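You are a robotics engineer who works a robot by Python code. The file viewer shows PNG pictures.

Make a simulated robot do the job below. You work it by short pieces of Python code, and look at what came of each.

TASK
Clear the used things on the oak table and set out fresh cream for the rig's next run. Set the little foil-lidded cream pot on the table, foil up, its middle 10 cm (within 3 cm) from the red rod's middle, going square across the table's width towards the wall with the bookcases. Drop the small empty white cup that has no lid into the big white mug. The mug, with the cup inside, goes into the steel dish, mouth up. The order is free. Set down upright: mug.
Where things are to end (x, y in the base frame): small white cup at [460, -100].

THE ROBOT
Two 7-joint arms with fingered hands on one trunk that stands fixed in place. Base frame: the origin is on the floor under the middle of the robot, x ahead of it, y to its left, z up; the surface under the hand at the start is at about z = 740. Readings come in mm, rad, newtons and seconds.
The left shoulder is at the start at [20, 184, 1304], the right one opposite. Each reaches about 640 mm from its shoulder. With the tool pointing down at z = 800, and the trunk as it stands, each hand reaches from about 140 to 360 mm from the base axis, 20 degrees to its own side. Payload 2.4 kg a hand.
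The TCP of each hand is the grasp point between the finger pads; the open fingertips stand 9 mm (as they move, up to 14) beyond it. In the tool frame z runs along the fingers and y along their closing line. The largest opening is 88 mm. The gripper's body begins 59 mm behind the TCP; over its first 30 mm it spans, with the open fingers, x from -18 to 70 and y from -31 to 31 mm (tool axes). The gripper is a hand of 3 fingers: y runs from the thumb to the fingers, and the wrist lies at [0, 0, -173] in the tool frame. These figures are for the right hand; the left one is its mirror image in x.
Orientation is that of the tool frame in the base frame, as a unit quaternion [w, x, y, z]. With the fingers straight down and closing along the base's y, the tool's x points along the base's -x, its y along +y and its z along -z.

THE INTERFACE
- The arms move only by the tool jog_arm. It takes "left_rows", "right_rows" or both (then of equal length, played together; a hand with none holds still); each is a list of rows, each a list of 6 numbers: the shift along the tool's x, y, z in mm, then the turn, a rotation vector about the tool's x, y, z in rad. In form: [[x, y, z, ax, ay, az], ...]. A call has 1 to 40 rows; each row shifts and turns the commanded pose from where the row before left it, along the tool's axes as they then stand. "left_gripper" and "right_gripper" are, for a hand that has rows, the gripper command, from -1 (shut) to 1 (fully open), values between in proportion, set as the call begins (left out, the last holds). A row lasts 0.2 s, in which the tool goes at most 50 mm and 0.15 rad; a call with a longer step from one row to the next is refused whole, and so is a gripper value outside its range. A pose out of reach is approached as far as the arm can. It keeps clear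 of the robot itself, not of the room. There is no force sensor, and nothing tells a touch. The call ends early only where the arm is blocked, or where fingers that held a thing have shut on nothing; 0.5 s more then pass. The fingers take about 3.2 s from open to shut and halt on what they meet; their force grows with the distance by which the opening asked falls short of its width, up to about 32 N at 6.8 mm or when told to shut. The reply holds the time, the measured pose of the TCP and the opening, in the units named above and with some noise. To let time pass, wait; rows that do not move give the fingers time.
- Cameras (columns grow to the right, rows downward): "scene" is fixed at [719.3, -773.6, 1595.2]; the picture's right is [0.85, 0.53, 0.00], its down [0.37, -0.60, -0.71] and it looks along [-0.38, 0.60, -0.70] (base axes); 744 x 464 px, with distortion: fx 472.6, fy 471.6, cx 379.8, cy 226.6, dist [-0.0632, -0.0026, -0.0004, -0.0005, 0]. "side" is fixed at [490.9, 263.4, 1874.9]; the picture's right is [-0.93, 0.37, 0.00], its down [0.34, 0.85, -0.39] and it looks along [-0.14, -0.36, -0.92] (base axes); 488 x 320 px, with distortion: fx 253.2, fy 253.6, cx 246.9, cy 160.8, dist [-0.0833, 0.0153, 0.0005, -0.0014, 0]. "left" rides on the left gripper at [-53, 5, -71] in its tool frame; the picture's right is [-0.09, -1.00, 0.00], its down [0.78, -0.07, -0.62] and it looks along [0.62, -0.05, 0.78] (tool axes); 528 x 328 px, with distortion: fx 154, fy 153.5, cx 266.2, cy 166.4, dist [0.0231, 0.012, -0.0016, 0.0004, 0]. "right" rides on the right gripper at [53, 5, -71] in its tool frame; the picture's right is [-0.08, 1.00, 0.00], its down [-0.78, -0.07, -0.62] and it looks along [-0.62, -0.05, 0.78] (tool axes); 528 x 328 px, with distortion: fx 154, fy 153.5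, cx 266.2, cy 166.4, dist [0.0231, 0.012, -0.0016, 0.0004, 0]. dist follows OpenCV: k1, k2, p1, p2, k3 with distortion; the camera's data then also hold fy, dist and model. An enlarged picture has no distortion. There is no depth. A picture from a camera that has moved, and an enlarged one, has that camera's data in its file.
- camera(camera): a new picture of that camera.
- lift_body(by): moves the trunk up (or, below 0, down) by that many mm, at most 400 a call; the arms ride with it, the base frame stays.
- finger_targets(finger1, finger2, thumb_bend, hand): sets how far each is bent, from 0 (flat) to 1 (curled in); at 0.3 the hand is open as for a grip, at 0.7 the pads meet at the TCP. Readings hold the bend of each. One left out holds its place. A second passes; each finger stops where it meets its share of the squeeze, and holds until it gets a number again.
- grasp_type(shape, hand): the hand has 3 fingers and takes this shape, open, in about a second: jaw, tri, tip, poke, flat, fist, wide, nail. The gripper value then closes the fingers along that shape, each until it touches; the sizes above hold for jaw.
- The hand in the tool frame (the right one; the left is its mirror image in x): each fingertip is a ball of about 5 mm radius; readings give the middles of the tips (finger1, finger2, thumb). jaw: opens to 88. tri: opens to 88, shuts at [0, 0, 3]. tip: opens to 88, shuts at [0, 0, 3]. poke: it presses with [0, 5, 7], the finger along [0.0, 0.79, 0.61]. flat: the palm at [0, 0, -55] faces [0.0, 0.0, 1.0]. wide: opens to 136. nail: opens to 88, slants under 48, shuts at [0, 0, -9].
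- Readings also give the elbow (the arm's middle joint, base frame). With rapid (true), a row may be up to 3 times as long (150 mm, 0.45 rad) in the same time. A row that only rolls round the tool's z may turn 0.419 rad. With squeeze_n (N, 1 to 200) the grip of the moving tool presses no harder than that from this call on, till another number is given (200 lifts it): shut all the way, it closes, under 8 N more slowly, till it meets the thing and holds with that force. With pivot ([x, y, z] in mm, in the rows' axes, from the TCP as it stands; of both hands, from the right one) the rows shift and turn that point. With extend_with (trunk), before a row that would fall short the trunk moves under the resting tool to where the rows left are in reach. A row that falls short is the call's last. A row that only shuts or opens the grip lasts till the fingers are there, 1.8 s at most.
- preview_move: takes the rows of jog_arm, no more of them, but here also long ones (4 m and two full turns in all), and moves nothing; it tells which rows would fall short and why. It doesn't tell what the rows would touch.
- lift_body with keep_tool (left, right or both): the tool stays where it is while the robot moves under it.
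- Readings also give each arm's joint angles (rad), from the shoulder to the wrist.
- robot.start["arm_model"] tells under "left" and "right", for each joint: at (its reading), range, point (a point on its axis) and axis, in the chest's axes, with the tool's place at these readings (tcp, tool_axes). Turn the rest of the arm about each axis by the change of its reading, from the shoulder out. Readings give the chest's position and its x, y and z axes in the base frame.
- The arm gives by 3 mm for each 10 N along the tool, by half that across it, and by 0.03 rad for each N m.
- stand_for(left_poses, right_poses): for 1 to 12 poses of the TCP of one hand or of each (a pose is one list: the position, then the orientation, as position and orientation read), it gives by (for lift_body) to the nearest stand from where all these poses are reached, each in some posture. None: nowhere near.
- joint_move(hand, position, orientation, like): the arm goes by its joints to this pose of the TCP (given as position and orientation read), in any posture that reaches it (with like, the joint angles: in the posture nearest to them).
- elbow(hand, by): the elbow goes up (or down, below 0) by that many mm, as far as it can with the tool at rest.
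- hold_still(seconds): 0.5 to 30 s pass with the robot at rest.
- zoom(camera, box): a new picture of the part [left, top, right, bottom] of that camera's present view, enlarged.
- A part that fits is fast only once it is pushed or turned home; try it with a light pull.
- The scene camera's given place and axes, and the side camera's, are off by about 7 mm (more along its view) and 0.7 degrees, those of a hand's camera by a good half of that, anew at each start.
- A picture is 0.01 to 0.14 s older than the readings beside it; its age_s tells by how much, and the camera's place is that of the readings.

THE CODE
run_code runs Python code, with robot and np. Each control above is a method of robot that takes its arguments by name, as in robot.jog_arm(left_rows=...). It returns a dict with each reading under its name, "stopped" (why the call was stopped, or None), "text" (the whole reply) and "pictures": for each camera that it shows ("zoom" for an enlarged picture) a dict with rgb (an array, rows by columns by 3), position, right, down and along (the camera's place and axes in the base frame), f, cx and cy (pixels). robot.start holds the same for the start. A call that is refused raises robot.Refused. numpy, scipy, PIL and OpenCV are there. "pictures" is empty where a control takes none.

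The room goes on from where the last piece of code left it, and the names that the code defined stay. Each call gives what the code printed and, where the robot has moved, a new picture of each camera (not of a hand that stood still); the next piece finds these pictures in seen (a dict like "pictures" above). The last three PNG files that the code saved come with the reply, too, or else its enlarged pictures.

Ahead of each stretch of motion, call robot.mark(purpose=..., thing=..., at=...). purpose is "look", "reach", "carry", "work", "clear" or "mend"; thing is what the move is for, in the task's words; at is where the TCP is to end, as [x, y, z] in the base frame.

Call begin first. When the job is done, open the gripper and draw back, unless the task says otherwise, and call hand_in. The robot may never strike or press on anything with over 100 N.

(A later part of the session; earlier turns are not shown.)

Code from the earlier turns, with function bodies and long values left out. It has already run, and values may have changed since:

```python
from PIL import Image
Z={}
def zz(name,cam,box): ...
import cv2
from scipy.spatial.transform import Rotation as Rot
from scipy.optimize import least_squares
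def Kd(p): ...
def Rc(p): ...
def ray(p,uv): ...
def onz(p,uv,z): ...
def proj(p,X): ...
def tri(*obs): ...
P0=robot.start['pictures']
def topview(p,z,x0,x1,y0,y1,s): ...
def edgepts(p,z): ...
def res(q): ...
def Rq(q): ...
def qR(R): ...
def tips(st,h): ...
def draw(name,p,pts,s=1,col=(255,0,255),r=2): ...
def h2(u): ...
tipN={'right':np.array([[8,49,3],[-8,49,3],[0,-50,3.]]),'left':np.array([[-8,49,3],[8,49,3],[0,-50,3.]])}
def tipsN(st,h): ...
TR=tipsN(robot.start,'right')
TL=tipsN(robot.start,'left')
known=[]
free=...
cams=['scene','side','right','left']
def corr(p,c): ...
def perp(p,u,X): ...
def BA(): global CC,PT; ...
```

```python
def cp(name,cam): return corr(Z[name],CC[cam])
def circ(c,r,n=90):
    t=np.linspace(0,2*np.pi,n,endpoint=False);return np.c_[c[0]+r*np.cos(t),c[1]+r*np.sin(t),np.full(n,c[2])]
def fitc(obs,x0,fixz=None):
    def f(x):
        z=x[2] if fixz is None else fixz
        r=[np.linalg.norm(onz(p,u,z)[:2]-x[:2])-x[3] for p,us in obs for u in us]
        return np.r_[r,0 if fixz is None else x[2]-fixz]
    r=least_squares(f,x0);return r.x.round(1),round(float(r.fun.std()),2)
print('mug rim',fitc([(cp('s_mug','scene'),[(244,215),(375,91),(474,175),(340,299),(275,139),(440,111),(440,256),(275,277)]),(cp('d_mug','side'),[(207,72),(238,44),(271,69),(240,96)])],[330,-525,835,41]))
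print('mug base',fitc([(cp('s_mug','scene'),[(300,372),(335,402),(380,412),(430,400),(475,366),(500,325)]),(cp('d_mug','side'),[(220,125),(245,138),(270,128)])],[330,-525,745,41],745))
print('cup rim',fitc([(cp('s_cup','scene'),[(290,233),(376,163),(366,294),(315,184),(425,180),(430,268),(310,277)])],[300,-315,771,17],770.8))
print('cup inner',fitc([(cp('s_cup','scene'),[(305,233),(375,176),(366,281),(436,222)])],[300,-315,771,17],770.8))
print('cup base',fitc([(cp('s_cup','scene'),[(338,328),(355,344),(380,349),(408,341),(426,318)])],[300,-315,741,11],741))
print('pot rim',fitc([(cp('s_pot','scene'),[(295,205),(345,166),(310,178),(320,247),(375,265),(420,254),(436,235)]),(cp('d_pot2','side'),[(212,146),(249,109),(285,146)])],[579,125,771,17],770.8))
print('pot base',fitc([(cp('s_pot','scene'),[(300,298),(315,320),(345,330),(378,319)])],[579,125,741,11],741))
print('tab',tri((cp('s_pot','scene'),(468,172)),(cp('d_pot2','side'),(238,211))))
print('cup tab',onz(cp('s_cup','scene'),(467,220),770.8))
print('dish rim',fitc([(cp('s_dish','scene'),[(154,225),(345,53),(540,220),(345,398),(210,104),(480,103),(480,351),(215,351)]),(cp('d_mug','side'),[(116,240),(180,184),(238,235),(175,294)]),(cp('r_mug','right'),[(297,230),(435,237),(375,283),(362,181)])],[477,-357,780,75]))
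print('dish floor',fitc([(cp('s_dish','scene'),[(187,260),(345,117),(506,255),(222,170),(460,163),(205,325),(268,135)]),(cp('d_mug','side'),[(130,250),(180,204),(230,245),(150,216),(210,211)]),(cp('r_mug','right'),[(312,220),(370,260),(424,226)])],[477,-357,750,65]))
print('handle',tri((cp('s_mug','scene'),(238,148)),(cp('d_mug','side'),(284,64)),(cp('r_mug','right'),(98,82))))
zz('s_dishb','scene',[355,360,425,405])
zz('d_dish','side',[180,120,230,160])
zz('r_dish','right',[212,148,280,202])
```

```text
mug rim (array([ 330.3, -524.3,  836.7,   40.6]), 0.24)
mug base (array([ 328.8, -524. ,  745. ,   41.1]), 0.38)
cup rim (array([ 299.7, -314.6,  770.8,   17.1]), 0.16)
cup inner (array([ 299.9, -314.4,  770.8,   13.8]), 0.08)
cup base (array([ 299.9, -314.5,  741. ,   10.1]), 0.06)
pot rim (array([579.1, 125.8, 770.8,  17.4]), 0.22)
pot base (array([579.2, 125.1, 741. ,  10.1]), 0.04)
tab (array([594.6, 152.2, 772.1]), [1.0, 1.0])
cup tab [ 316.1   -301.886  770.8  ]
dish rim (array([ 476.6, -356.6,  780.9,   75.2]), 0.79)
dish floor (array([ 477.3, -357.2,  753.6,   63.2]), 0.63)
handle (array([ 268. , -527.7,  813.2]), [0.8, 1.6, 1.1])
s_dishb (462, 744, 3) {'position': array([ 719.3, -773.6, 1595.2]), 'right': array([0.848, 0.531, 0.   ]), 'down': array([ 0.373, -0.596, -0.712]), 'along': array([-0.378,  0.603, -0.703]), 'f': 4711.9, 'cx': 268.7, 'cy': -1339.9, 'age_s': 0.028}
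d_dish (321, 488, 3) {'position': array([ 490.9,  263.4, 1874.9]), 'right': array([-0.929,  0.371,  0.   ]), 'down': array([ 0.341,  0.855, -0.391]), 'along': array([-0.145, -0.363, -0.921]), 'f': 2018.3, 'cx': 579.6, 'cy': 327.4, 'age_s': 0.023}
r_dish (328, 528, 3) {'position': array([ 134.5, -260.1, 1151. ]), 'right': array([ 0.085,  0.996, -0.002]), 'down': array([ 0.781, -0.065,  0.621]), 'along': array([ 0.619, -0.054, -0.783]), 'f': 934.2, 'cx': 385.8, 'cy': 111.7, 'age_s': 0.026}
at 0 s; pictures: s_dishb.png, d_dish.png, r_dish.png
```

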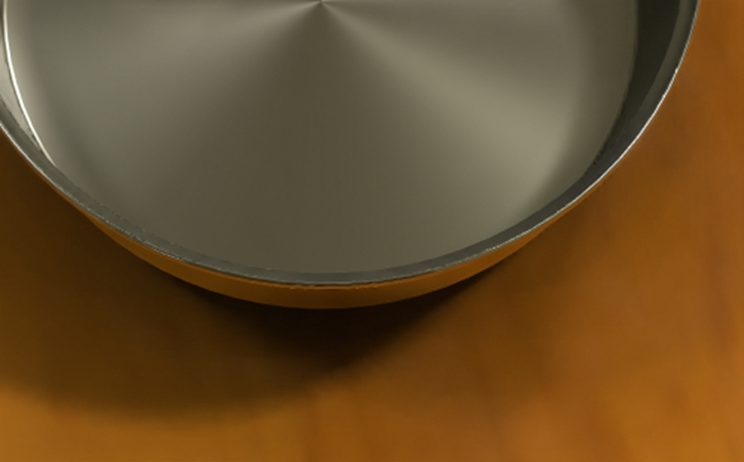

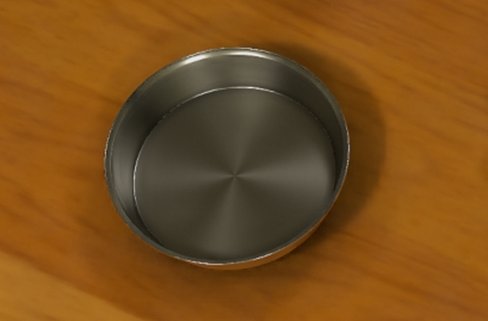

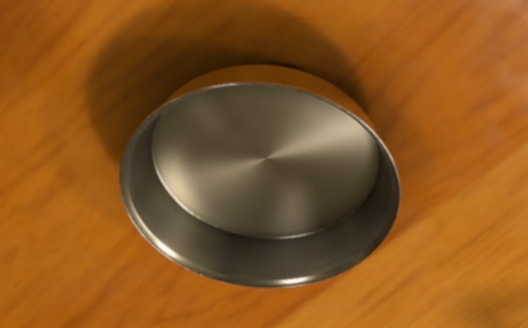

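```python
st=robot.start
def totool(st,h,X): return (np.array(X)-np.array(st[h+'_position']))@Rq(st[h+'_orientation'])
L0=corr(P0['left'],CC['left'])
for n,a,b in [('f1 dist',(366,300),(418,228)),('f1 mid',(360,356),(419,173)),('th dist',(711,342),(276,329)),('th mid',(714,397),(297,256)),('th base',(685,530),(312,145))]:
    X,e=tri((L0,h2(a)),(cp('s_lh','scene'),b));print(n,totool(st,'left',X),e)
# box on the right hand
for n,a,b in [('box top near',(451,10),(261,160)),('box bottom',(464,112),(278,279))]:
    X,e=tri((cp('s_rh','scene'),a),(cp('d_rh','side'),h2(b)));print(n,totool(st,'right',X),e)
zz('l_f','left',[140,120,400,300])
zz('s_lh2','scene',[400,0,520,75])
zz('s_rh2','scene',[210,40,340,185])
R0=np.diag([-1.,1,-1])
def ori(az,tilt): return Rot.from_euler('z',az,degrees=True).as_matrix()@Rot.from_euler('y',-tilt,degrees=True).as_matrix()@R0
print(ori(0,25))
def pose(p,R): return [float(a) for a in p]+qR(R)
print(robot.stand_for(right_poses=[pose((300,-315,758),ori(0,20)),pose((330,-524,820),ori(-20,25)),pose((477,-357,833),ori(-20,25)),pose((477,-357,900),ori(-20,25))])['text'])
for az,t in [(0,50),(20,55),(30,60)]:
    print(az,t,robot.stand_for(left_poses=[pose((579,125,758),ori(az,t)),pose((456,-107,758),ori(-20,t))])['text'])
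```

```text
f1 dist [-13.876  43.8   -12.228] [0.6, 0.6]
f1 mid [-14.535  36.6   -32.729] [0.9, 0.9]
th dist [ -6.179 -46.2   -10.512] [0.8, 0.8]
th mid [ -6.539 -37.1   -30.713] [0.7, 0.7]
th base [ -1.286 -21.8   -57.203] [2.3, 2.3]
box top near [ -45.9   -1.1 -107.6] [2.2, 2.2]
box bottom [-41.    5.5 -70.5] [0.1, 0.1]
l_f (328, 528, 3) {'position': array([ 345.8,  259.5, 1180.8]), 'right': array([ 0.084, -0.997, -0.001]), 'down': array([-0.781, -0.067,  0.621]), 'along': array([-0.619, -0.052, -0.784]), 'f': 284.3, 'cx': 257.6, 'cy': 85.5, 'age_s': 0.041}
s_lh2 (462, 744, 3) {'position': array([ 719.3, -773.6, 1595.2]), 'right': array([0.848, 0.531, 0.   ]), 'down': array([ 0.373, -0.596, -0.712]), 'along': array([-0.378,  0.603, -0.703]), 'f': 2761.9, 'cx': -106.4, 'cy': 1355.5, 'age_s': 0.028}
s_rh2 (462, 744, 3) {'position': array([ 719.3, -773.6, 1595.2]), 'right': array([0.848, 0.531, 0.   ]), 'down': array([ 0.373, -0.596, -0.712]), 'along': array([-0.378,  0.603, -0.703]), 'f': 1468.4, 'cx': 702.5, 'cy': 591.4, 'age_s': 0.028}
[[-0.906  0.     0.423]
 [ 0.     1.     0.   ]
 [-0.423  0.    -0.906]]
by: -300.0
0 50 by: -400.0
20 55 by: None
30 60 by: None
at 0 s; pictures: scene, side, l_f.png, s_lh2.png, s_rh2.png
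```

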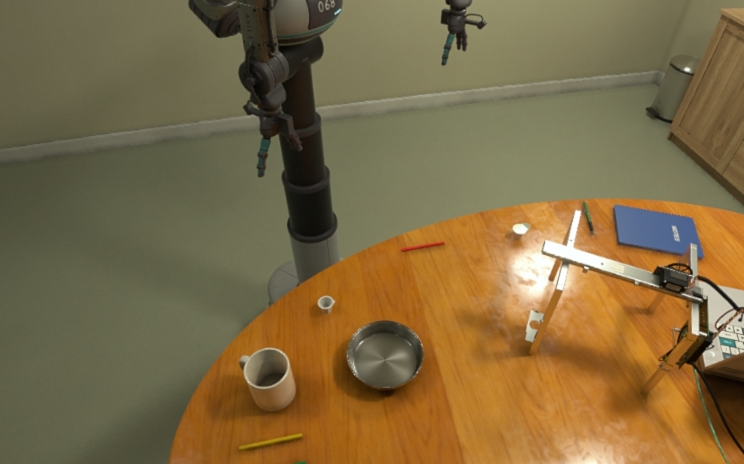

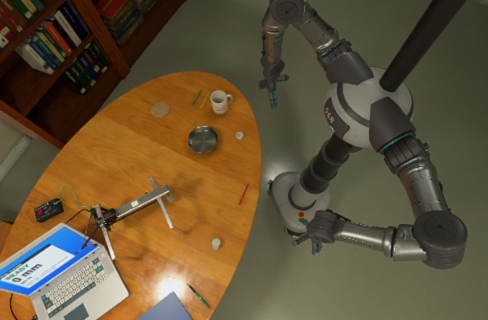

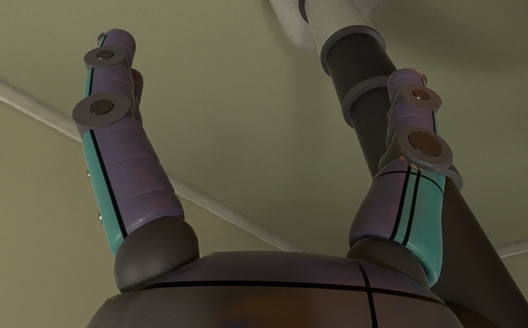

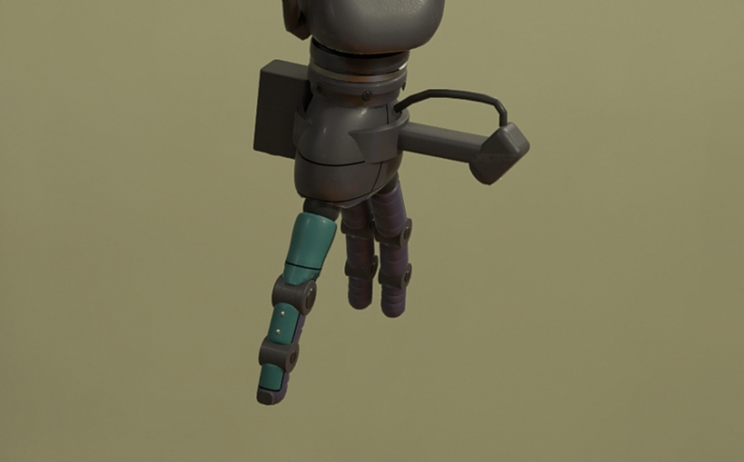

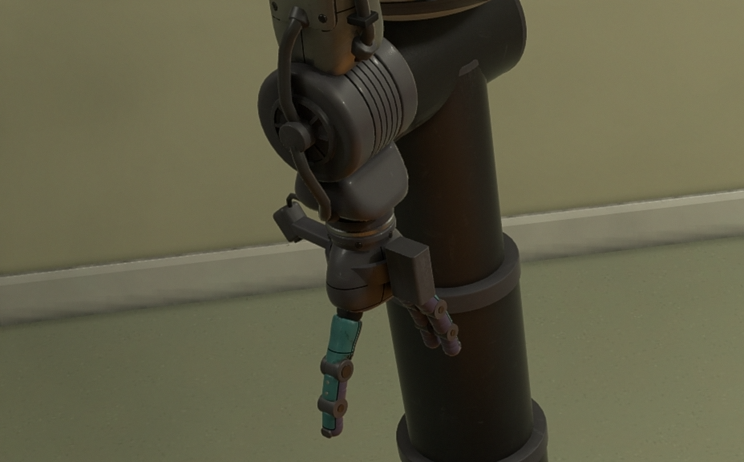

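```python
AM=robot.start['arm_model']
def fk(h,q):
    m=AM[h];R=np.eye(3);t=np.zeros(3);pts=[]
    for a,p,q0,qi in zip(m['axis'],m['point'],m['at'],q):
        p=np.array(p);pts.append(R@p+t)
        Ri=Rot.from_rotvec(np.array(a)/np.linalg.norm(a)*(qi-q0)).as_matrix()
        t=R@(p-Ri@p)+t;R=R@Ri
    return R@np.array(m['tcp'])+t,R@np.array(m['tool_axes']).T,np.array(pts)
for e in [0.035,0.2,0.4,0.6,0.8,1.0]:
    q=list(AM['left']['at']);q[3]=e;pts=fk('left',q)[2];print(e,np.linalg.norm(pts[5]-pts[1]).round(1))
for az,t in [(-6,45),(-6,48),(5,52),(10,55),(15,55),(15,60),(20,60),(20,65),(25,65),(25,70)]:
    R=ori(az,t);w=np.array([577,125,758])-173*R[:,2]
    print(az,t,np.linalg.norm(w[:2]-[20.6,184]).round(1),w[2].round(),robot.stand_for(left_poses=[pose((577,125,758),R)])['text'])
for az,t in [(-20,10),(-20,15),(-20,20),(-20,25)]:
    R=ori(az,t);w=np.array([479,-358,842])-173*R[:,2]
    print(az,t,np.linalg.norm(w[:2]-[20.6,-185]).round(1),w[2].round(),robot.stand_for(right_poses=[pose((479,-358,842),R)])['text'])
```

```text
0.035 460.9
0.2 463.0
0.4 461.3
0.6 455.0
0.8 444.2
1.0 428.9
-6 45 437.2 880.0 by: -400.0
-6 48 431.0 874.0 by: -400.0
5 52 426.5 865.0 by: -400.0
10 55 425.1 857.0 by: -400.0
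15 55 430.3 857.0 by: -400.0
15 60 423.1 844.0 by: -400.0
20 60 430.0 844.0 by: -400.0
20 65 424.3 831.0 by: -500.0
25 65 432.8 831.0 by: -500.0
25 70 428.5 817.0 by: -500.0
-20 10 459.9 1012.0 by: None
-20 15 445.2 1009.0 by: None
-20 20 430.8 1005.0 by: -300.0
-20 25 416.9 999.0 by: -300.0
at 0 s; pictures: scene, side
```

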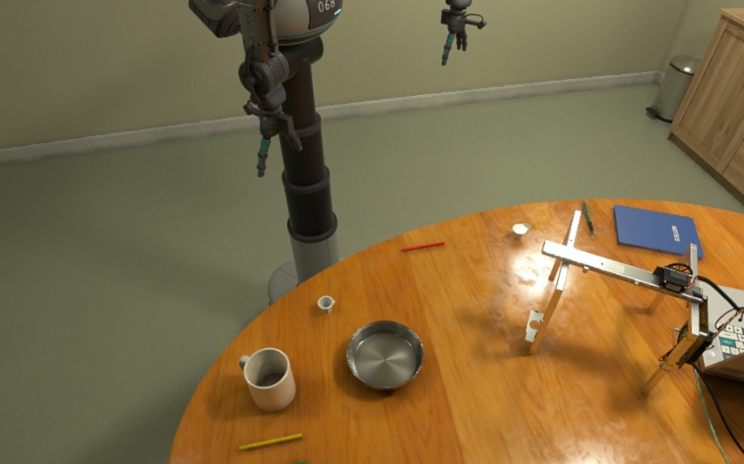

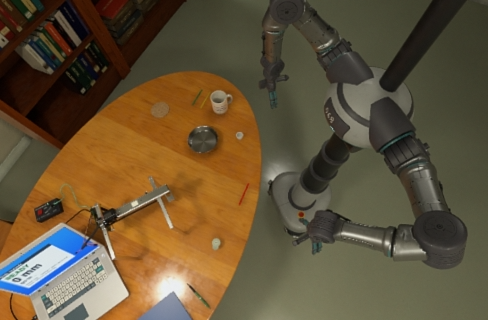

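```python
from scipy.spatial.transform import Slerp
S=dict(robot.start)
def upd(r):
    global S
    S.update({k:v for k,v in r.items() if k!='pictures'})
    return r
def cur(h): return np.array(S[h+'_position'],float),Rq(S[h+'_orientation'])
CMD={h:cur(h) for h in('left','right')}
def path(p0,R0_,ctrl,R1,vmax=40,wmax=0.11,rot=(0,1),nmin=2):
    # Bezier through control points, eased at both ends
    from scipy.special import comb
    Pn=np.vstack([p0]+[np.array(c,float) for c in ctrl]);k=len(Pn)-1
    t=np.linspace(0,1,400)[:,None]
    B=sum(comb(k,i)*t**i*(1-t)**(k-i)*Pn[i] for i in range(k+1))
    s=np.r_[0,np.cumsum(np.linalg.norm(np.diff(B,axis=0),axis=1))]+np.linspace(0,1e-6,400)
    rv=Rot.from_matrix(R0_.T@R1).as_rotvec()
    n=int(max(nmin,np.ceil(1.3*s[-1]/vmax),np.ceil(1.3*np.linalg.norm(rv)/(rot[1]-rot[0])/wmax)))
    out=[]
    for i in range(1,n+1):
        u=i/n;u=0.4*u+0.6*(3*u*u-2*u**3)
        p=np.array([np.interp(u*s[-1],s,B[:,j]) for j in range(3)])
        w=np.clip((u-rot[0])/(rot[1]-rot[0]),0,1)
        out.append((p,R0_@Rot.from_rotvec(rv*w).as_matrix()))
    return out
def torows(p,R,poses):
    rows=[]
    for p1,R1 in poses:
        rows.append([float(a) for a in np.r_[R.T@(p1-p),Rot.from_matrix(R.T@R1).as_rotvec()]]);p,R=p1,R1
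    return rows
def show(h,r):
    p,R=cur(h);pc,Rc_=CMD[h]
    print('stopped',r['stopped'],'t',r['time_s'],'pos',p,'err',(p-pc).round(1),'rot err deg',np.degrees(Rot.from_matrix(R@Rc_.T).as_rotvec()).round(2))
    print(' width',S[h+'_gripper_width'],'tips',S[h+'_fingertips'],'bend',S[h+'_bend'],'\n q',S[h+'_joint angles'],'elbow',S[h+'_elbow'],'chest',S['chest position'])
def run(h,poses,grip=None,**kw):
    a={h+'_rows':torows(*CMD[h],poses)}
    if grip is not None:a[h+'_gripper']=grip
    r=upd(robot.jog_arm(**a,**kw));CMD[h]=poses[-1];show(h,r)
    if r['stopped']: print(r['text']);CMD[h]=cur(h)
    return r
def prev(h,poses):
    r=robot.preview_move(**{h+'_rows':torows(*CMD[h],poses)});print(r['text']);return r
cup=np.array([299.9,-314.5,758.]);Rcup=ori(0,15)
gcup=cup-3*Rcup[:,2]
pre=gcup-42*Rcup[:,2]
robot.mark(purpose='reach',thing='small empty white cup',at=pre.tolist())
r=upd(robot.lift_body(by=-260));print(r['text'])
CMD={h:cur(h) for h in('left','right')}
ps=path(*CMD['right'],[pre+[-25,8,22],pre],Rcup)
pv=prev('right',ps);print({k:v for k,v in pv.items() if k!='text'})
```

```text
time_s: 3.8
left_position: [293.4, 255.0, 848.1]
left_orientation: [-0.001, 0.0, 1.0, 0.0]
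left_gripper_width: 87.8
left_shape: jaw
left_bend: [0.3, 0.3, 0.3]
left_fingertips: [[-7.7, 48.6, 2.7], [8.6, 49.8, 2.3], [0.0, -50.7, 3.4]]
left_joint angles: [2.403, 0.899, 0.384, 2.058, 1.838, 0.958, -0.794]
left_elbow: [142.0, 362.5, 1142.2]
right_position: [188.4, -265.6, 822.0]
right_orientation: [0.0, 0.0, 1.0, 0.0]
right_gripper_width: 88.2
right_shape: jaw
right_bend: [0.3, 0.3, 0.3]
right_fingertips: [[7.7, 49.0, 3.9], [-8.0, 48.9, 4.1], [0.3, -50.0, 2.9]]
right_joint angles: [2.517, 0.253, -0.372, 2.508, -0.585, 0.042, -1.433]
right_elbow: [172.1, -253.9, 1213.0]
trunk travel left (down, up): [-257.0, 573.0]
chest position: [0.0, -0.4, 1044.6]
chest axes: [[1.0, 0.0, -0.0002], [0.0, 1.0, 0.0], [0.0002, 0.0, 1.0]]
every row is in reach
right fingertips at the last pose, as now bent (base frame): [[281.0, -266.0, 794.0], [297.0, -266.0, 798.0], [289.0, -365.0, 797.0]]
{'stopped': None, 'every row is in reach': '', 'right fingertips at the last pose, as now bent (base frame)': [[281.0, -266.0, 794.0], [297.0, -266.0, 798.0], [289.0, -365.0, 797.0]], 'pictures': {}}
at 4 s; pictures: scene, right, left, side
```

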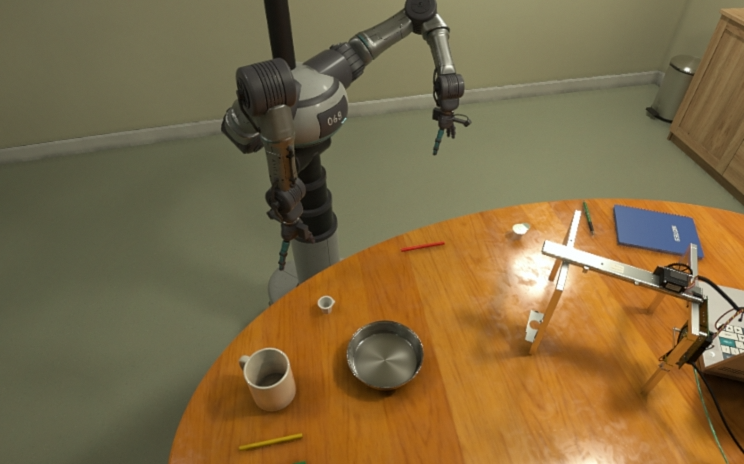

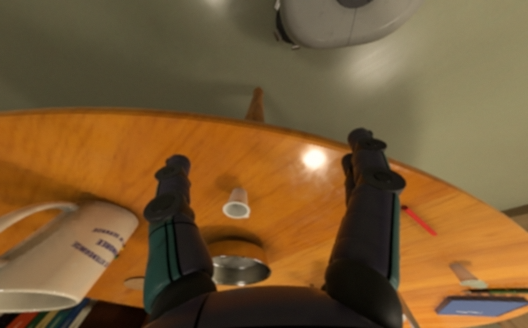

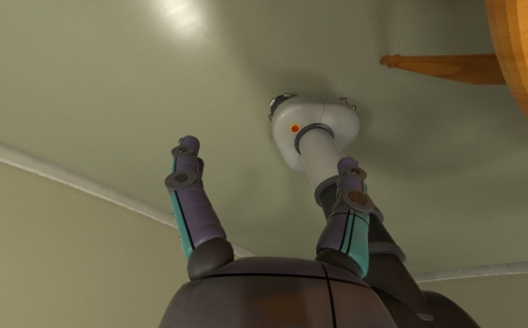

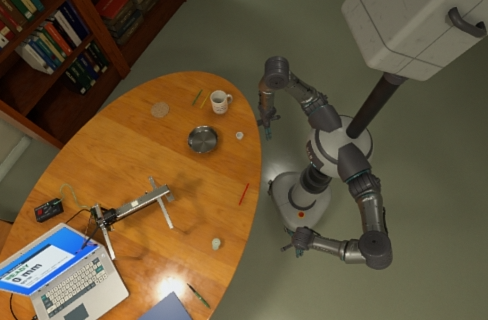

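```python
P1=dict(seen);S1=dict(S)
zz('r1_cup','right',[205,175,275,225]);zz('r1_mug','right',[0,185,170,320]);zz('r1_dish','right',[190,230,290,295])
zz('s1_rh','scene',[255,205,345,280]);zz('s1_lh','scene',[410,105,490,165])
r=run('right',ps,grip=0.25)
zz('r2_cup','right',[186,90,346,200]);
draw('r2_cup',cp('r2_cup','right'),np.vstack([circ((299.9,-314.5,770.8),17.1,24),circ((299.9,-314.5,740.5),10.1,12),tips(S,'right')]),2)
zz('s2_rh','scene',[275,240,375,320]);draw('s2_rh',cp('s2_rh','scene'),tips(S,'right'))
draw('r1_cup',cp('r1_cup','right'),np.vstack([circ((299.9,-314.5,770.8),17.1,24),circ((299.9,-314.5,740.5),10.1,12)]),1)
```

```text
r1_cup (328, 528, 3) {'position': array([ 134.7, -259.8,  892.8]), 'right': array([ 0.085,  0.996, -0.   ]), 'down': array([ 0.781, -0.067,  0.621]), 'along': array([ 0.619, -0.053, -0.784]), 'f': 1009.9, 'cx': 435.0, 'cy': -56.8, 'age_s': 0.03}
r1_mug (328, 528, 3) {'position': array([ 134.7, -259.8,  892.8]), 'right': array([ 0.085,  0.996, -0.   ]), 'down': array([ 0.781, -0.067,  0.621]), 'along': array([ 0.619, -0.053, -0.784]), 'f': 387.5, 'cx': 678.6, 'cy': -43.4, 'age_s': 0.03}
r1_dish (328, 528, 3) {'position': array([ 134.7, -259.8,  892.8]), 'right': array([ 0.085,  0.996, -0.   ]), 'down': array([ 0.781, -0.067,  0.621]), 'along': array([ 0.619, -0.053, -0.784]), 'f': 796.7, 'cx': 397.8, 'cy': -327.6, 'age_s': 0.03}
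s1_rh (462, 744, 3) {'position': array([ 719.3, -773.6, 1595.2]), 'right': array([0.848, 0.531, 0.   ]), 'down': array([ 0.373, -0.596, -0.712]), 'along': array([-0.378,  0.603, -0.703]), 'f': 2889.7, 'cx': 861.9, 'cy': 132.5, 'age_s': 0.031}
s1_lh (462, 744, 3) {'position': array([ 719.3, -773.6, 1595.2]), 'right': array([0.848, 0.531, 0.   ]), 'down': array([ 0.373, -0.596, -0.712]), 'along': array([-0.378,  0.603, -0.703]), 'f': 3577.2, 'cx': -163.1, 'cy': 929.6, 'age_s': 0.031}
stopped None t 5.1 pos [ 287.8 -313.5  798.6] err [-0.5  1.  -2.9] rot err deg [-0.01  0.18  0.11]
 width 57.0 tips [[8.5, 32.3, 3.6], [-8.5, 32.3, 3.9], [0.4, -35.6, 3.2]] bend [0.45, 0.45, 0.44] 
 q [2.384, 0.463, -0.326, 2.126, -0.656, 0.084, -1.473] elbow [182.6, -300.6, 1180.7] chest [0.0, -0.4, 1044.6]
r2_cup (328, 528, 3) {'position': array([ 218.3, -309.2,  854.3]), 'right': array([0.08 , 0.997, 0.021]), 'down': array([ 0.595, -0.064,  0.801]), 'along': array([ 0.8  , -0.051, -0.598]), 'f': 461.1, 'cx': 264.5, 'cy': 227.4, 'age_s': 0.038}
s2_rh (462, 744, 3) {'position': array([ 719.3, -773.6, 1595.2]), 'right': array([0.848, 0.531, 0.   ]), 'down': array([ 0.373, -0.596, -0.712]), 'along': array([-0.378,  0.603, -0.703]), 'f': 2703.7, 'cx': 687.1, 'cy': -77.0, 'age_s': 0.039}
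at 5 s; pictures: scene, right, side, r2_cup.png, s2_rh.png, r1_cup.png
```

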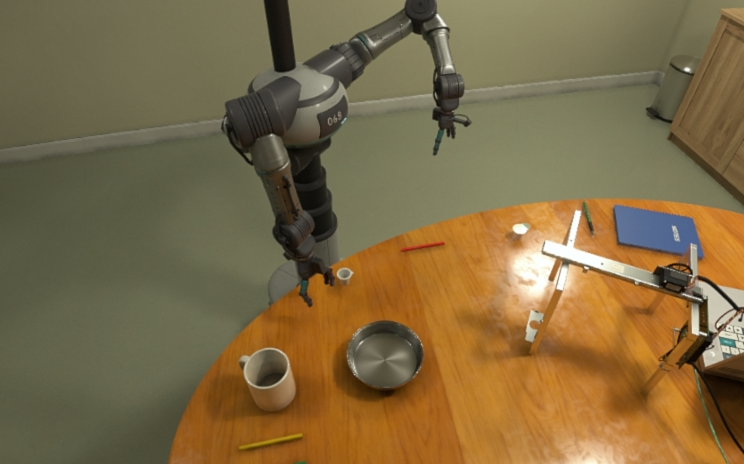

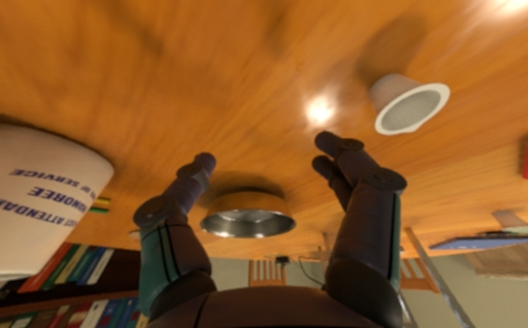

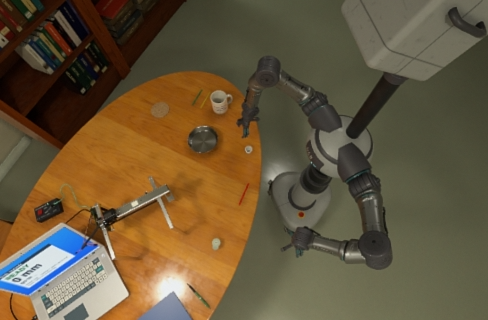

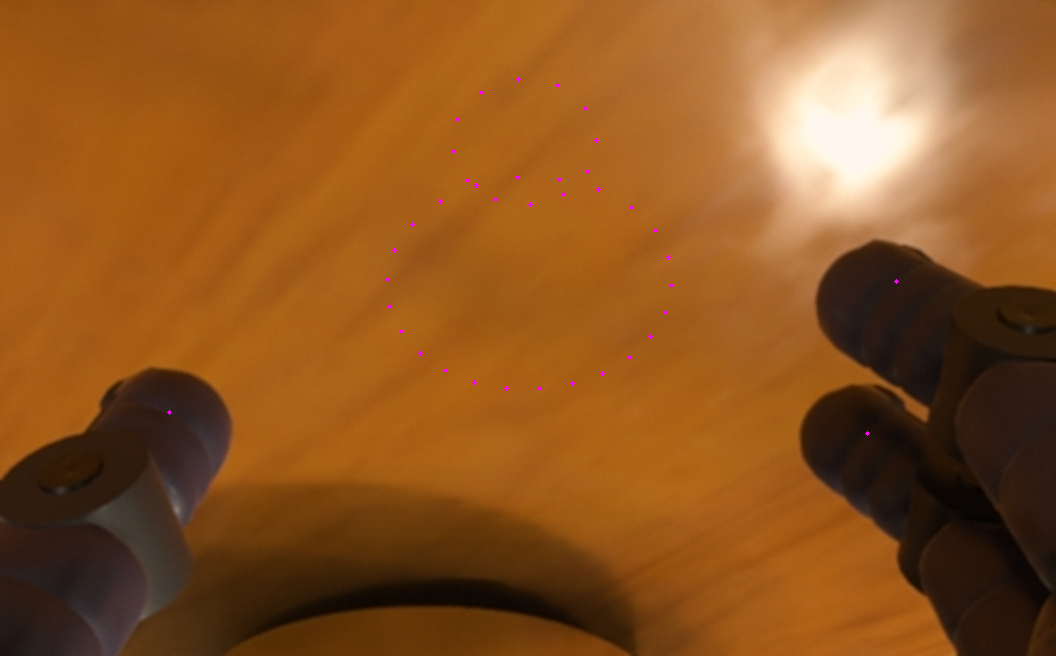

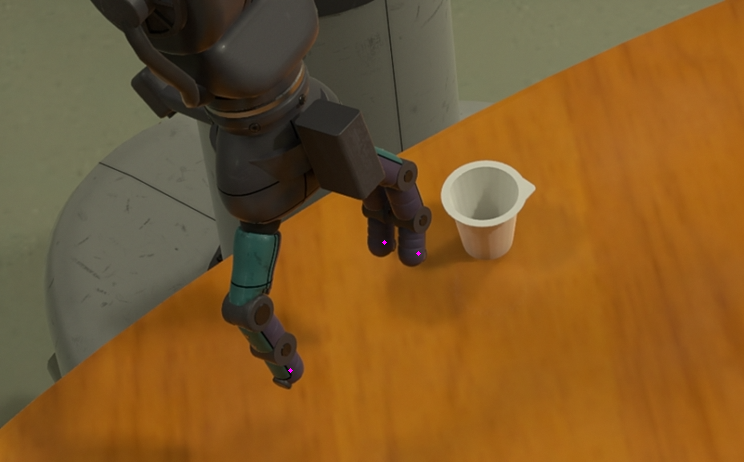

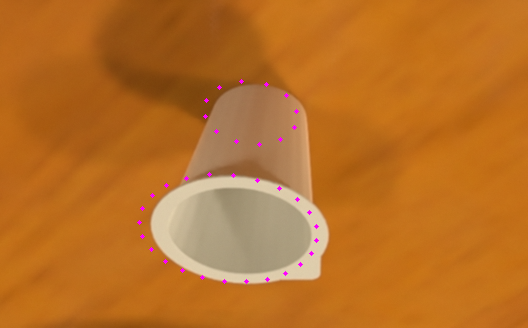

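```python
P2=dict(seen);S2=dict(S)
zz('s3_cup','scene',[315,252,375,297])
zz('r3_cup','right',[350,60,470,145])
zz('d3_cup','side',[224,130,274,166])
for c in('scene','side'):
    d=np.abs(cv2.GaussianBlur(np.array(P2[c]['rgb']).astype(np.float32),(0,0),1)-cv2.GaussianBlur(np.array(P0[c]['rgb']).astype(np.float32),(0,0),1)).max(2)
    for n in('mug','dish','pot','roda','rodb','cup'):
        u=proj(corr(P0[c],CC[c]),PT[n])[0].astype(int);print(c,n,d[u[1]-12:u[1]+12,u[0]-12:u[0]+12].max().round(),end='; ')
```

```text
s3_cup (462, 744, 3) {'position': array([ 719.3, -773.6, 1595.2]), 'right': array([0.848, 0.531, 0.   ]), 'down': array([ 0.373, -0.596, -0.712]), 'along': array([-0.378,  0.603, -0.703]), 'f': 4814.4, 'cx': 727.4, 'cy': -259.3, 'age_s': 0.039}
r3_cup (328, 528, 3) {'position': array([ 218.3, -309.2,  854.3]), 'right': array([0.08 , 0.997, 0.021]), 'down': array([ 0.595, -0.064,  0.801]), 'along': array([ 0.8  , -0.051, -0.598]), 'f': 601.2, 'cx': -268.4, 'cy': 405.4, 'age_s': 0.038}
d3_cup (321, 488, 3) {'position': array([ 490.9,  263.4, 1874.9]), 'right': array([-0.929,  0.371,  0.   ]), 'down': array([ 0.341,  0.855, -0.391]), 'along': array([-0.145, -0.363, -0.921]), 'f': 2254.3, 'cx': 225.1, 'cy': 274.6, 'age_s': 0.035}
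scene mug 2.0; scene dish 4.0; scene pot 19.0; scene roda 12.0; scene rodb 5.0; scene cup 118.0; side mug 15.0; side dish 4.0; side pot 6.0; side roda 11.0; side rodb 8.0; side cup 97.0;
at 5 s; pictures: s3_cup.png, r3_cup.png, d3_cup.png
```

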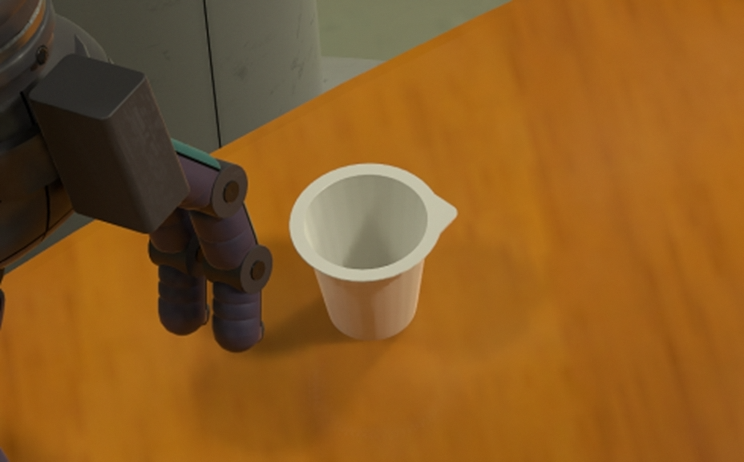

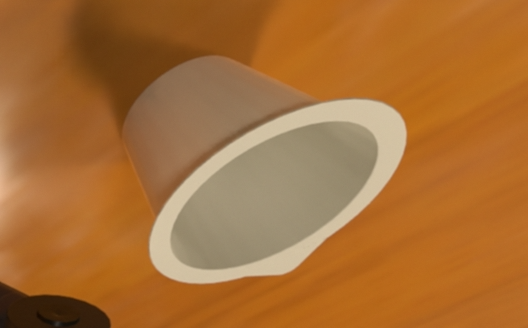

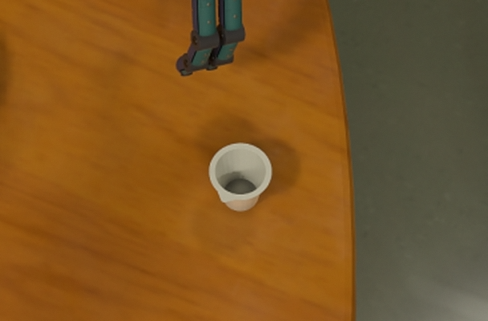

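```python
circs={
'cupA':([300,-314.5,771,17.1],[('scene',Z['s_cup'],[(290,233),(376,163),(366,294),(315,184),(425,180),(430,268),(310,277)]),('right',Z['r1_cup'],[(151,222),(232,176),(328,234),(248,283),(175,190),(300,194),(180,264)])]),
'cupB':([285,-235,771,17.1],[('scene',Z['s3_cup'],[(290,226),(368,163),(360,281),(315,181),(420,180),(420,258),(312,265)]),('right',Z['r3_cup'],[(149,248),(355,98),(407,135),(198,283),(190,171),(260,123),(385,185),(340,227)]),('side',Z['d3_cup'],[(209,170),(241,143),(272,170),(241,198)])]),
}
for X,u in zip(tips(S2,'right'),[(382,242),(413,252),(289,372)]): known.append(('scene',Z['s2_rh'],u,X,1.5))
for X,u in zip(tips(S2,'right'),[(880,303),(858,440),(172,428)]): known.append(('right',Z['r2_cup'],h2(u),X,1.2))
def BA2():
    global CC,PT,CI
    names=list(free);cn=list(circs);n0=24+3*len(names)
    x0=np.r_[np.concatenate([CC[c] for c in cams]),np.concatenate([PT[n] if n in PT else tri(*[(p,u) for c,p,u in free[n]])[0] for n in names]),np.concatenate([circs[n][0] for n in cn])]
    def f(x):
        C={c:x[6*i:6*i+6] for i,c in enumerate(cams)};r=[]
        for c in cams:
            k=1 if c in('scene','side') else .55
            r+=list(C[c]/(k*np.array([4.5,4.5,8,.008,.008,.008])))
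        for c,p,u,X,s in known: r+=list(perp(corr(p,C[c]),u,X)/s)
        for i,n in enumerate(names):
            for c,p,u in free[n]: r+=list(perp(corr(p,C[c]),u,x[24+3*i:27+3*i])/(4 if n=='estop' else 1.2))
        for i,n in enumerate(cn):
            y=x[n0+4*i:n0+4*i+4]
            for c,p,us in circs[n][1]:
                q=corr(p,C[c]);r+=[(np.linalg.norm(onz(q,u,y[2])[:2]-y[:2])-y[3])/1.8 for u in us]
        return np.array(r)
    r=least_squares(f,x0,x_scale='jac')
    CC={c:r.x[6*i:6*i+6] for i,c in enumerate(cams)}
    PT={n:r.x[24+3*i:27+3*i] for i,n in enumerate(names)}
    CI={n:r.x[n0+4*i:n0+4*i+4] for i,n in enumerate(cn)}
    print('cost',r.cost,len(r.fun))
    for c in cams: print(c,CC[c])
    for n in names: print(n,PT[n].round(1))
    for n in cn: print(n,CI[n].round(1),[fitc([(corr(p,CC[c]),us)],CI[n],CI[n][2])[0] for c,p,us in circs[n][1]])
BA2()
```

```text
cost 14.499701014238491 189
scene [ 2.612 -2.729 -7.556 -0.005 -0.003 -0.002]
side [ 0.023 -1.305 -4.393  0.002  0.001 -0.007]
right [-0.937  0.579  3.451 -0.001 -0.005 -0.004]
left [-1.925 -2.278 -7.052  0.001 -0.002 -0.004]
cup [ 299.8 -314.1  770.5]
dish [ 477.  -356.6  752.7]
mug [ 329.9 -524.1  835.3]
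pot [579.2 126.1 771.1]
roda [350.1 -72.6 744.4]
rodb [429.8   6.7 745.1]
estop [ 60.1 104.1 259.3]
cupA [ 300.1 -312.9  770.3   17.1] [array([ 299.6, -313.6,  770.3,   17. ]), array([ 300.5, -312.3,  770.3,   17.2])]
cupB [ 287.2 -225.4  769.8   17. ] [array([ 287.2, -225.3,  769.8,   16.9]), array([ 287. , -225.5,  769.8,   17.2]), array([ 287.9, -225.8,  769.8,   16.9])]
at 5 s; pictures: none, as the robot has not moved
```

```python
cup=np.array([287.2,-225.5,758.]);gcup=cup-3*Rcup[:,2]
pre=gcup-33*Rcup[:,2]+[0,0,1.5]
robot.mark(purpose='reach',thing='small empty white cup',at=gcup.tolist())
ps=path(*CMD['right'],[pre+[0,-20,16],pre],Rcup,vmax=30)
r=run('right',ps)
zz('r4_cup','right',[186,90,346,200]);
draw('r4_cup',cp('r4_cup','right'),np.vstack([circ((287.2,-225.5,770),17.1,24),circ((287.2,-225.5,740),10.1,12),tips(S,'right')]),2)
```

```text
stopped None t 6.5 pos [ 277.5 -224.4  791.5] err [-0.4  1.1 -2.8] rot err deg [0.   0.18 0.  ]
 width 56.0 tips [[8.0, 32.8, 4.3], [-8.3, 33.0, 4.1], [0.5, -34.5, 3.4]] bend [0.45, 0.45, 0.45] 
 q [2.283, 0.061, -0.168, 2.32, -0.403, 0.318, -1.314] elbow [215.1, -203.9, 1181.1] chest [0.0, -0.4, 1044.6]
r4_cup (328, 528, 3) {'position': array([ 207.8, -221.2,  846.6]), 'right': array([0.08 , 0.997, 0.021]), 'down': array([ 0.594, -0.065,  0.802]), 'along': array([ 0.8  , -0.052, -0.597]), 'f': 461.1, 'cx': 264.5, 'cy': 227.4, 'age_s': 0.043}
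at 6 s; pictures: scene, right, side, r4_cup.png
```

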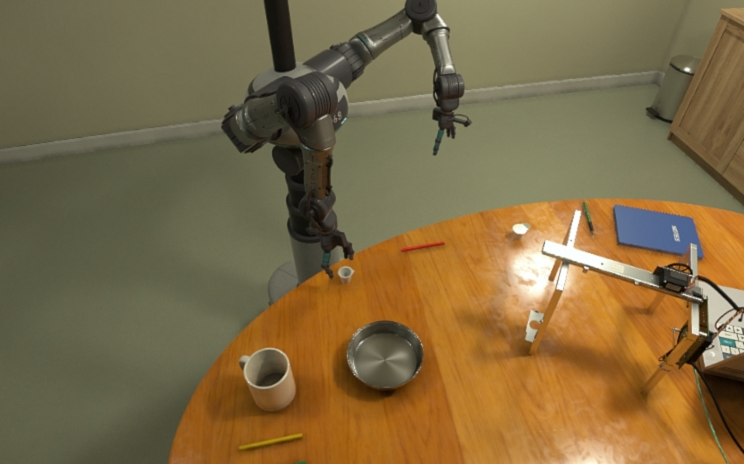

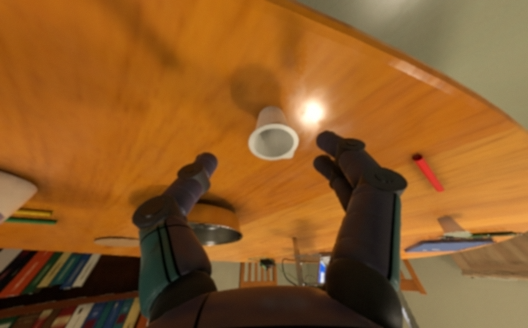

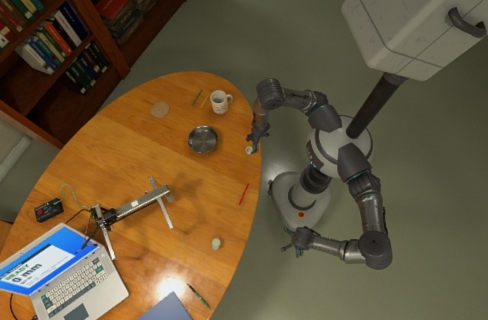

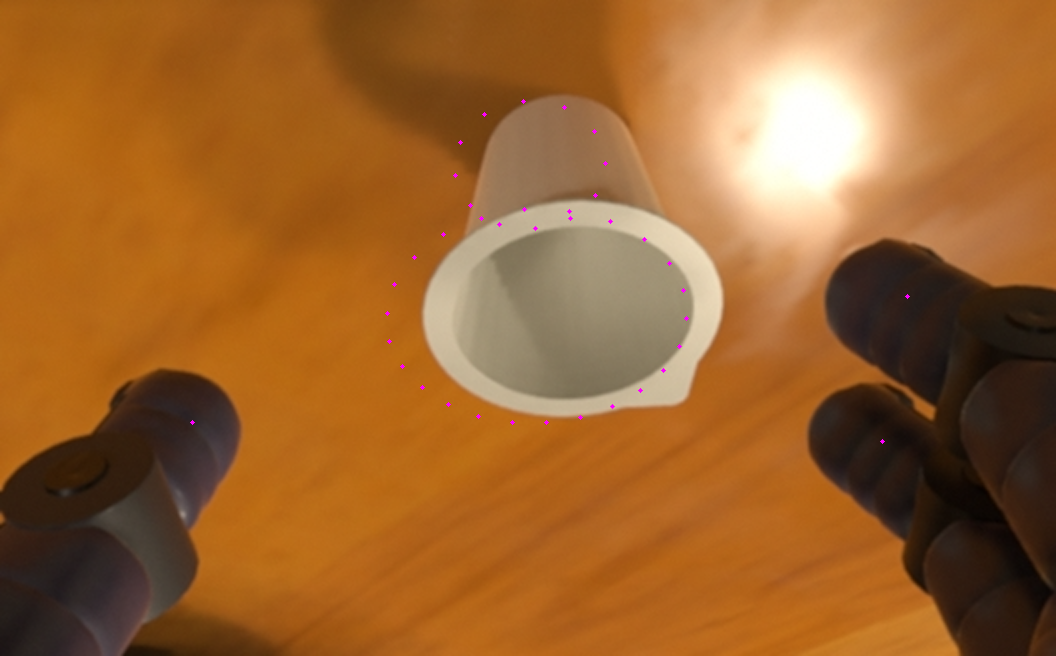

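```python
def rimfit(p,z,x0,sat=70,val=110):
    im=np.array(p['rgb']).astype(np.uint8);hsv=cv2.cvtColor(im,cv2.COLOR_RGB2HSV)
    m=((hsv[...,1]<sat)&(hsv[...,2]>val)).astype(np.uint8)
    cs,_=cv2.findContours(m,cv2.RETR_EXTERNAL,cv2.CHAIN_APPROX_NONE)
    u0=proj(p,[x0[0],x0[1],z])[0]
    cs=[c for c in cs if len(c)>80]
    c=min(cs,key=lambda c:np.linalg.norm(c[:,0].mean(0)-u0))
    pts=np.array([onz(p,u,z)[:2] for u in cv2.convexHull(c)[:,0]])
    r=least_squares(lambda x:np.linalg.norm(pts-x[:2],axis=1)-x[2],x0,loss='cauchy',f_scale=.3)
    return r.x.round(1)
for i in range(6):
    p=robot.zoom(camera='right',box=[186,90,346,200])['pictures']['zoom']
    print(p['position'],rimfit(corr(p,CC['right']),770,[287,-223,17]))
p=robot.zoom(camera='scene',box=[300,235,390,295])['pictures']['zoom'];print(rimfit(corr(p,CC['scene']),770,[287,-223,17]))
draw('s4',corr(p,CC['scene']),np.vstack([circ((287.2,-225.5,770),17.1,24),tips(S,'right')]))
```

```text
[ 207.8 -221.2  846.6] [ 286.1 -221.3   16.6]
[ 207.8 -221.2  846.6] [ 286.2 -221.3   16.6]
[ 207.8 -221.2  846.6] [ 286.2 -221.3   16.6]
[ 207.8 -221.2  846.6] [ 286.1 -221.3   16.6]
[ 207.8 -221.2  846.6] [ 286.2 -221.3   16.6]
[ 207.8 -221.2  846.6] [ 286.1 -221.3   16.6]
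[ 286.7 -220.2   16.9]
at 6 s; pictures: s4.png
```

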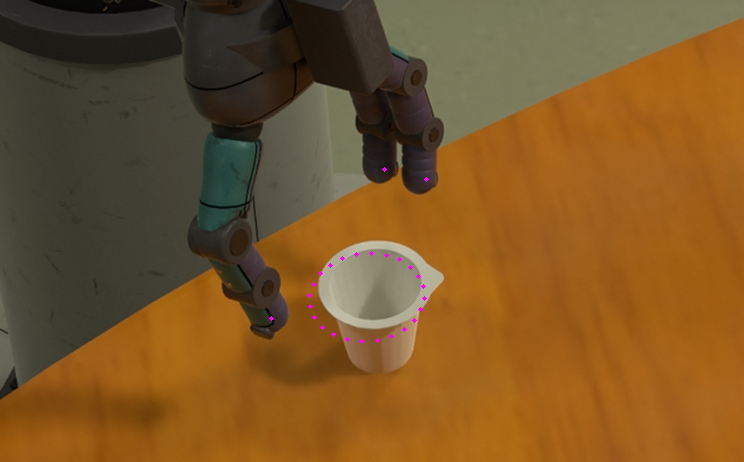

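```python
OFF={'right':np.array([-0.4,0.5,-2.0])}
cup=np.array([286.5,-220.6,758.]);gcup=cup-3*Rcup[:,2]
robot.mark(purpose='reach',thing='small empty white cup',at=gcup.tolist())
r=run('right',path(*CMD['right'],[gcup-OFF['right']-15*Rcup[:,2],gcup-OFF['right']],Rcup,vmax=15))
p=robot.zoom(camera='scene',box=[300,235,390,295])['pictures']['zoom'];c=rimfit(corr(p,CC['scene']),770,[287,-223,17]);print(c)
if np.linalg.norm(c[:2]-cup[:2])<3:
    r=run('right',[CMD['right']],grip=-1,squeeze_n=5)
zz('r5','right',[176,100,356,240]);zz('s5','scene',[300,235,390,295]);
```

```text
stopped None t 7.6 pos [ 284.5 -221.6  761.3] err [-1.6 -0.5 -1.6] rot err deg [-0.01  0.18  0.11]
 width 56.0 tips [[8.0, 32.8, 4.3], [-8.3, 33.0, 4.1], [0.5, -34.5, 3.4]] bend [0.45, 0.45, 0.45] 
 q [2.133, 0.038, -0.152, 2.222, -0.375, 0.37, -1.302] elbow [233.3, -195.6, 1150.2] chest [0.0, -0.3, 1044.6]
[ 286.7 -220.1   17. ]
stopped None t 9.7 pos [ 284.6 -221.7  761.5] err [-1.5 -0.6 -1.4] rot err deg [0.   0.18 0.  ]
 width 19.2 tips [[8.0, 13.6, 3.4], [-9.1, 13.4, 4.0], [0.5, -17.4, 1.4]] bend [0.63, 0.63, 0.59] 
 q [2.133, 0.038, -0.152, 2.222, -0.375, 0.37, -1.302] elbow [235.0, -199.3, 1149.3] chest [0.1, -0.3, 1044.6]
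r5 (328, 528, 3) {'position': array([ 215.9, -217.3,  816.5]), 'right': array([0.082, 0.996, 0.022]), 'down': array([ 0.594, -0.066,  0.802]), 'along': array([ 0.8  , -0.052, -0.597]), 'f': 361.7, 'cx': 264.5, 'cy': 155.4, 'age_s': 0.038}
s5 (462, 744, 3) {'position': array([ 719.3, -773.6, 1595.2]), 'right': array([0.848, 0.531, 0.   ]), 'down': array([ 0.373, -0.596, -0.712]), 'along': array([-0.378,  0.603, -0.703]), 'f': 3614.3, 'cx': 638.8, 'cy': -64.5, 'age_s': 0.039}
at 10 s; pictures: scene, right, side, r5.png, s5.png
```

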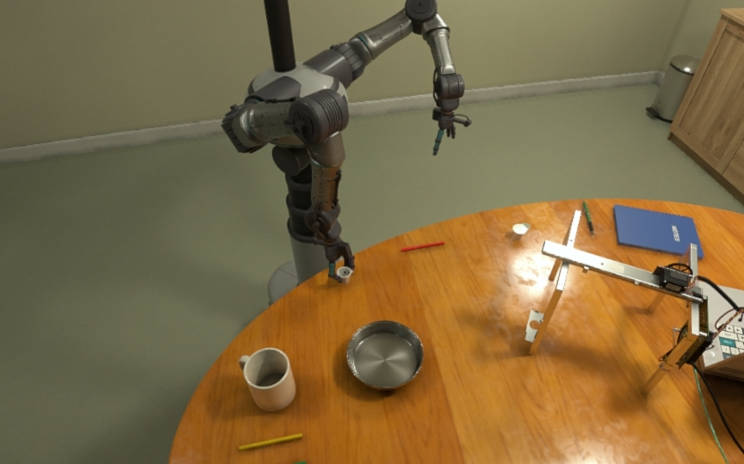

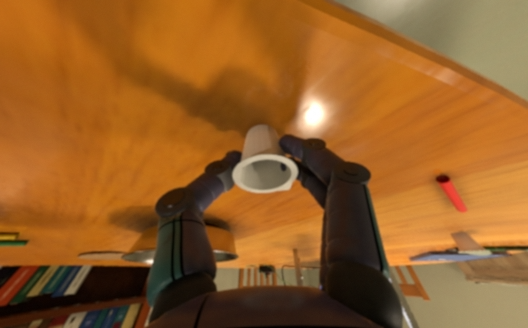

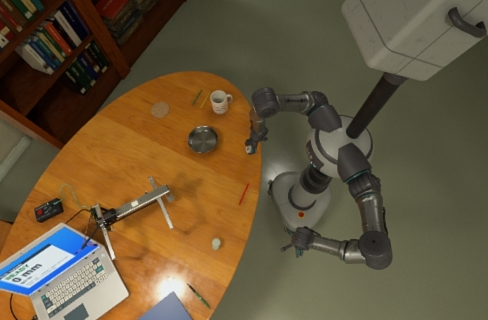

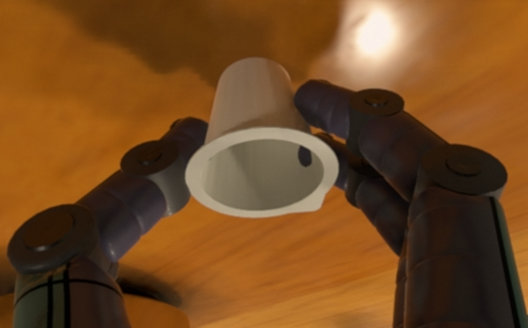

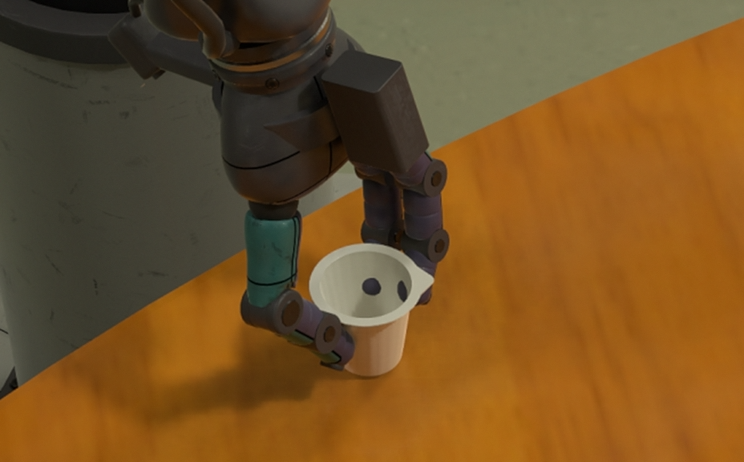

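```python
S5=dict(S)
c=rimfit(cp('s5','scene'),770,[287,-223,17]);print(c,rimfit(cp('r5','right'),770,[287,-223,17]))
cup_t=totool(S,'right',[c[0],c[1],758]);print(cup_t)
def ontoolx(st,h,p,u,x):
    o,v=ray(p,u);o=totool(st,h,o);v=v@Rq(st[h+'_orientation']);return (o+v*(x-o[0])/v[0]).round(1)
q=cp('r5','right')
for n,u,x in[('th dist',(148,159),6.2),('th mid',(43,238),6.8),('f1 dist',(377,100),14),('f1 mid',(466,164),14.7)]: print(n,ontoolx(S,'right',q,u,x))
OFF['right']=np.array([-1,0.2,-1.9])
mug=np.array([330.,-523.8,836.])
Rdrop=ori(-20,15)
gdrop=np.array([mug[0],mug[1],832.])-Rdrop@np.array([0,-.5,3])
hov=gdrop+[0,0,38]
ps=path(*CMD['right'],[(285,-222,900),(322,-440,915),hov-OFF['right']],Rdrop,vmax=45)
print(np.array([p for p,R in ps]).round())
pv=prev('right',ps)
if 'every row is in reach' in pv:
    robot.mark(purpose='carry',thing='small empty white cup',at=gdrop.tolist())
    r=run('right',ps)
    zz('r6','right',[146,60,386,240]);draw('r6',cp('r6','right'),circ(mug,40.6,36),2)
    zz('s6','scene',[200,290,330,420]);draw('s6',cp('s6','scene'),np.vstack([circ(mug,40.6,36),tips(S,'right')]))
```

```text
[ 284.  -222.    16.3] [ 288.3 -223.    17.9]
[ 1.475 -0.3    3.23 ]
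th dist [  6.2 -23.5 -12. ]
th mid [  6.8 -35.5 -31.3]
f1 dist [14.  21.8 -9. ]
f1 mid [ 14.7  29.2 -29.3]
[[ 286. -223.  782.]
 [ 287. -231.  808.]
 [ 290. -250.  837.]
 [ 295. -281.  862.]
 [ 301. -320.  879.]
 [ 308. -363.  890.]
 [ 314. -405.  894.]
 [ 320. -445.  893.]
 [ 325. -479.  889.]
 [ 329. -506.  882.]
 [ 330. -523.  875.]]
every row is in reach
right fingertips at the last pose, as now bent (base frame): [[328.0, -509.0, 868.0], [342.0, -515.0, 871.0], [324.0, -540.0, 871.0]]
stopped None t 12.4 pos [ 329.2 -522.7  873.5] err [-1.2  0.6 -1.3] rot err deg [ 0.23  0.13 -0.08]
 width 19.4 tips [[8.0, 13.6, 3.4], [-9.1, 13.4, 4.0], [0.5, -17.4, 1.4]] bend [0.64, 0.63, 0.59] 
 q [2.443, 0.962, -0.218, 1.101, -0.492, -0.817, -1.85] elbow [122.9, -385.3, 1129.5] chest [-0.5, 0.5, 1043.7]
r6 (328, 528, 3) {'position': array([ 264.9, -493.5,  929.4]), 'right': array([0.418, 0.908, 0.024]), 'down': array([ 0.537, -0.268,  0.8  ]), 'along': array([ 0.732, -0.322, -0.6  ]), 'f': 283.2, 'cx': 264.5, 'cy': 192.9, 'age_s': 0.03}
s6 (462, 744, 3) {'position': array([ 719.3, -773.6, 1595.2]), 'right': array([0.848, 0.531, 0.   ]), 'down': array([ 0.373, -0.596, -0.712]), 'along': array([-0.378,  0.603, -0.703]), 'f': 1625.1, 'cx': 773.3, 'cy': -219.1, 'age_s': 0.032}
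at 12 s; pictures: scene, right, side, r6.png, s6.png
```

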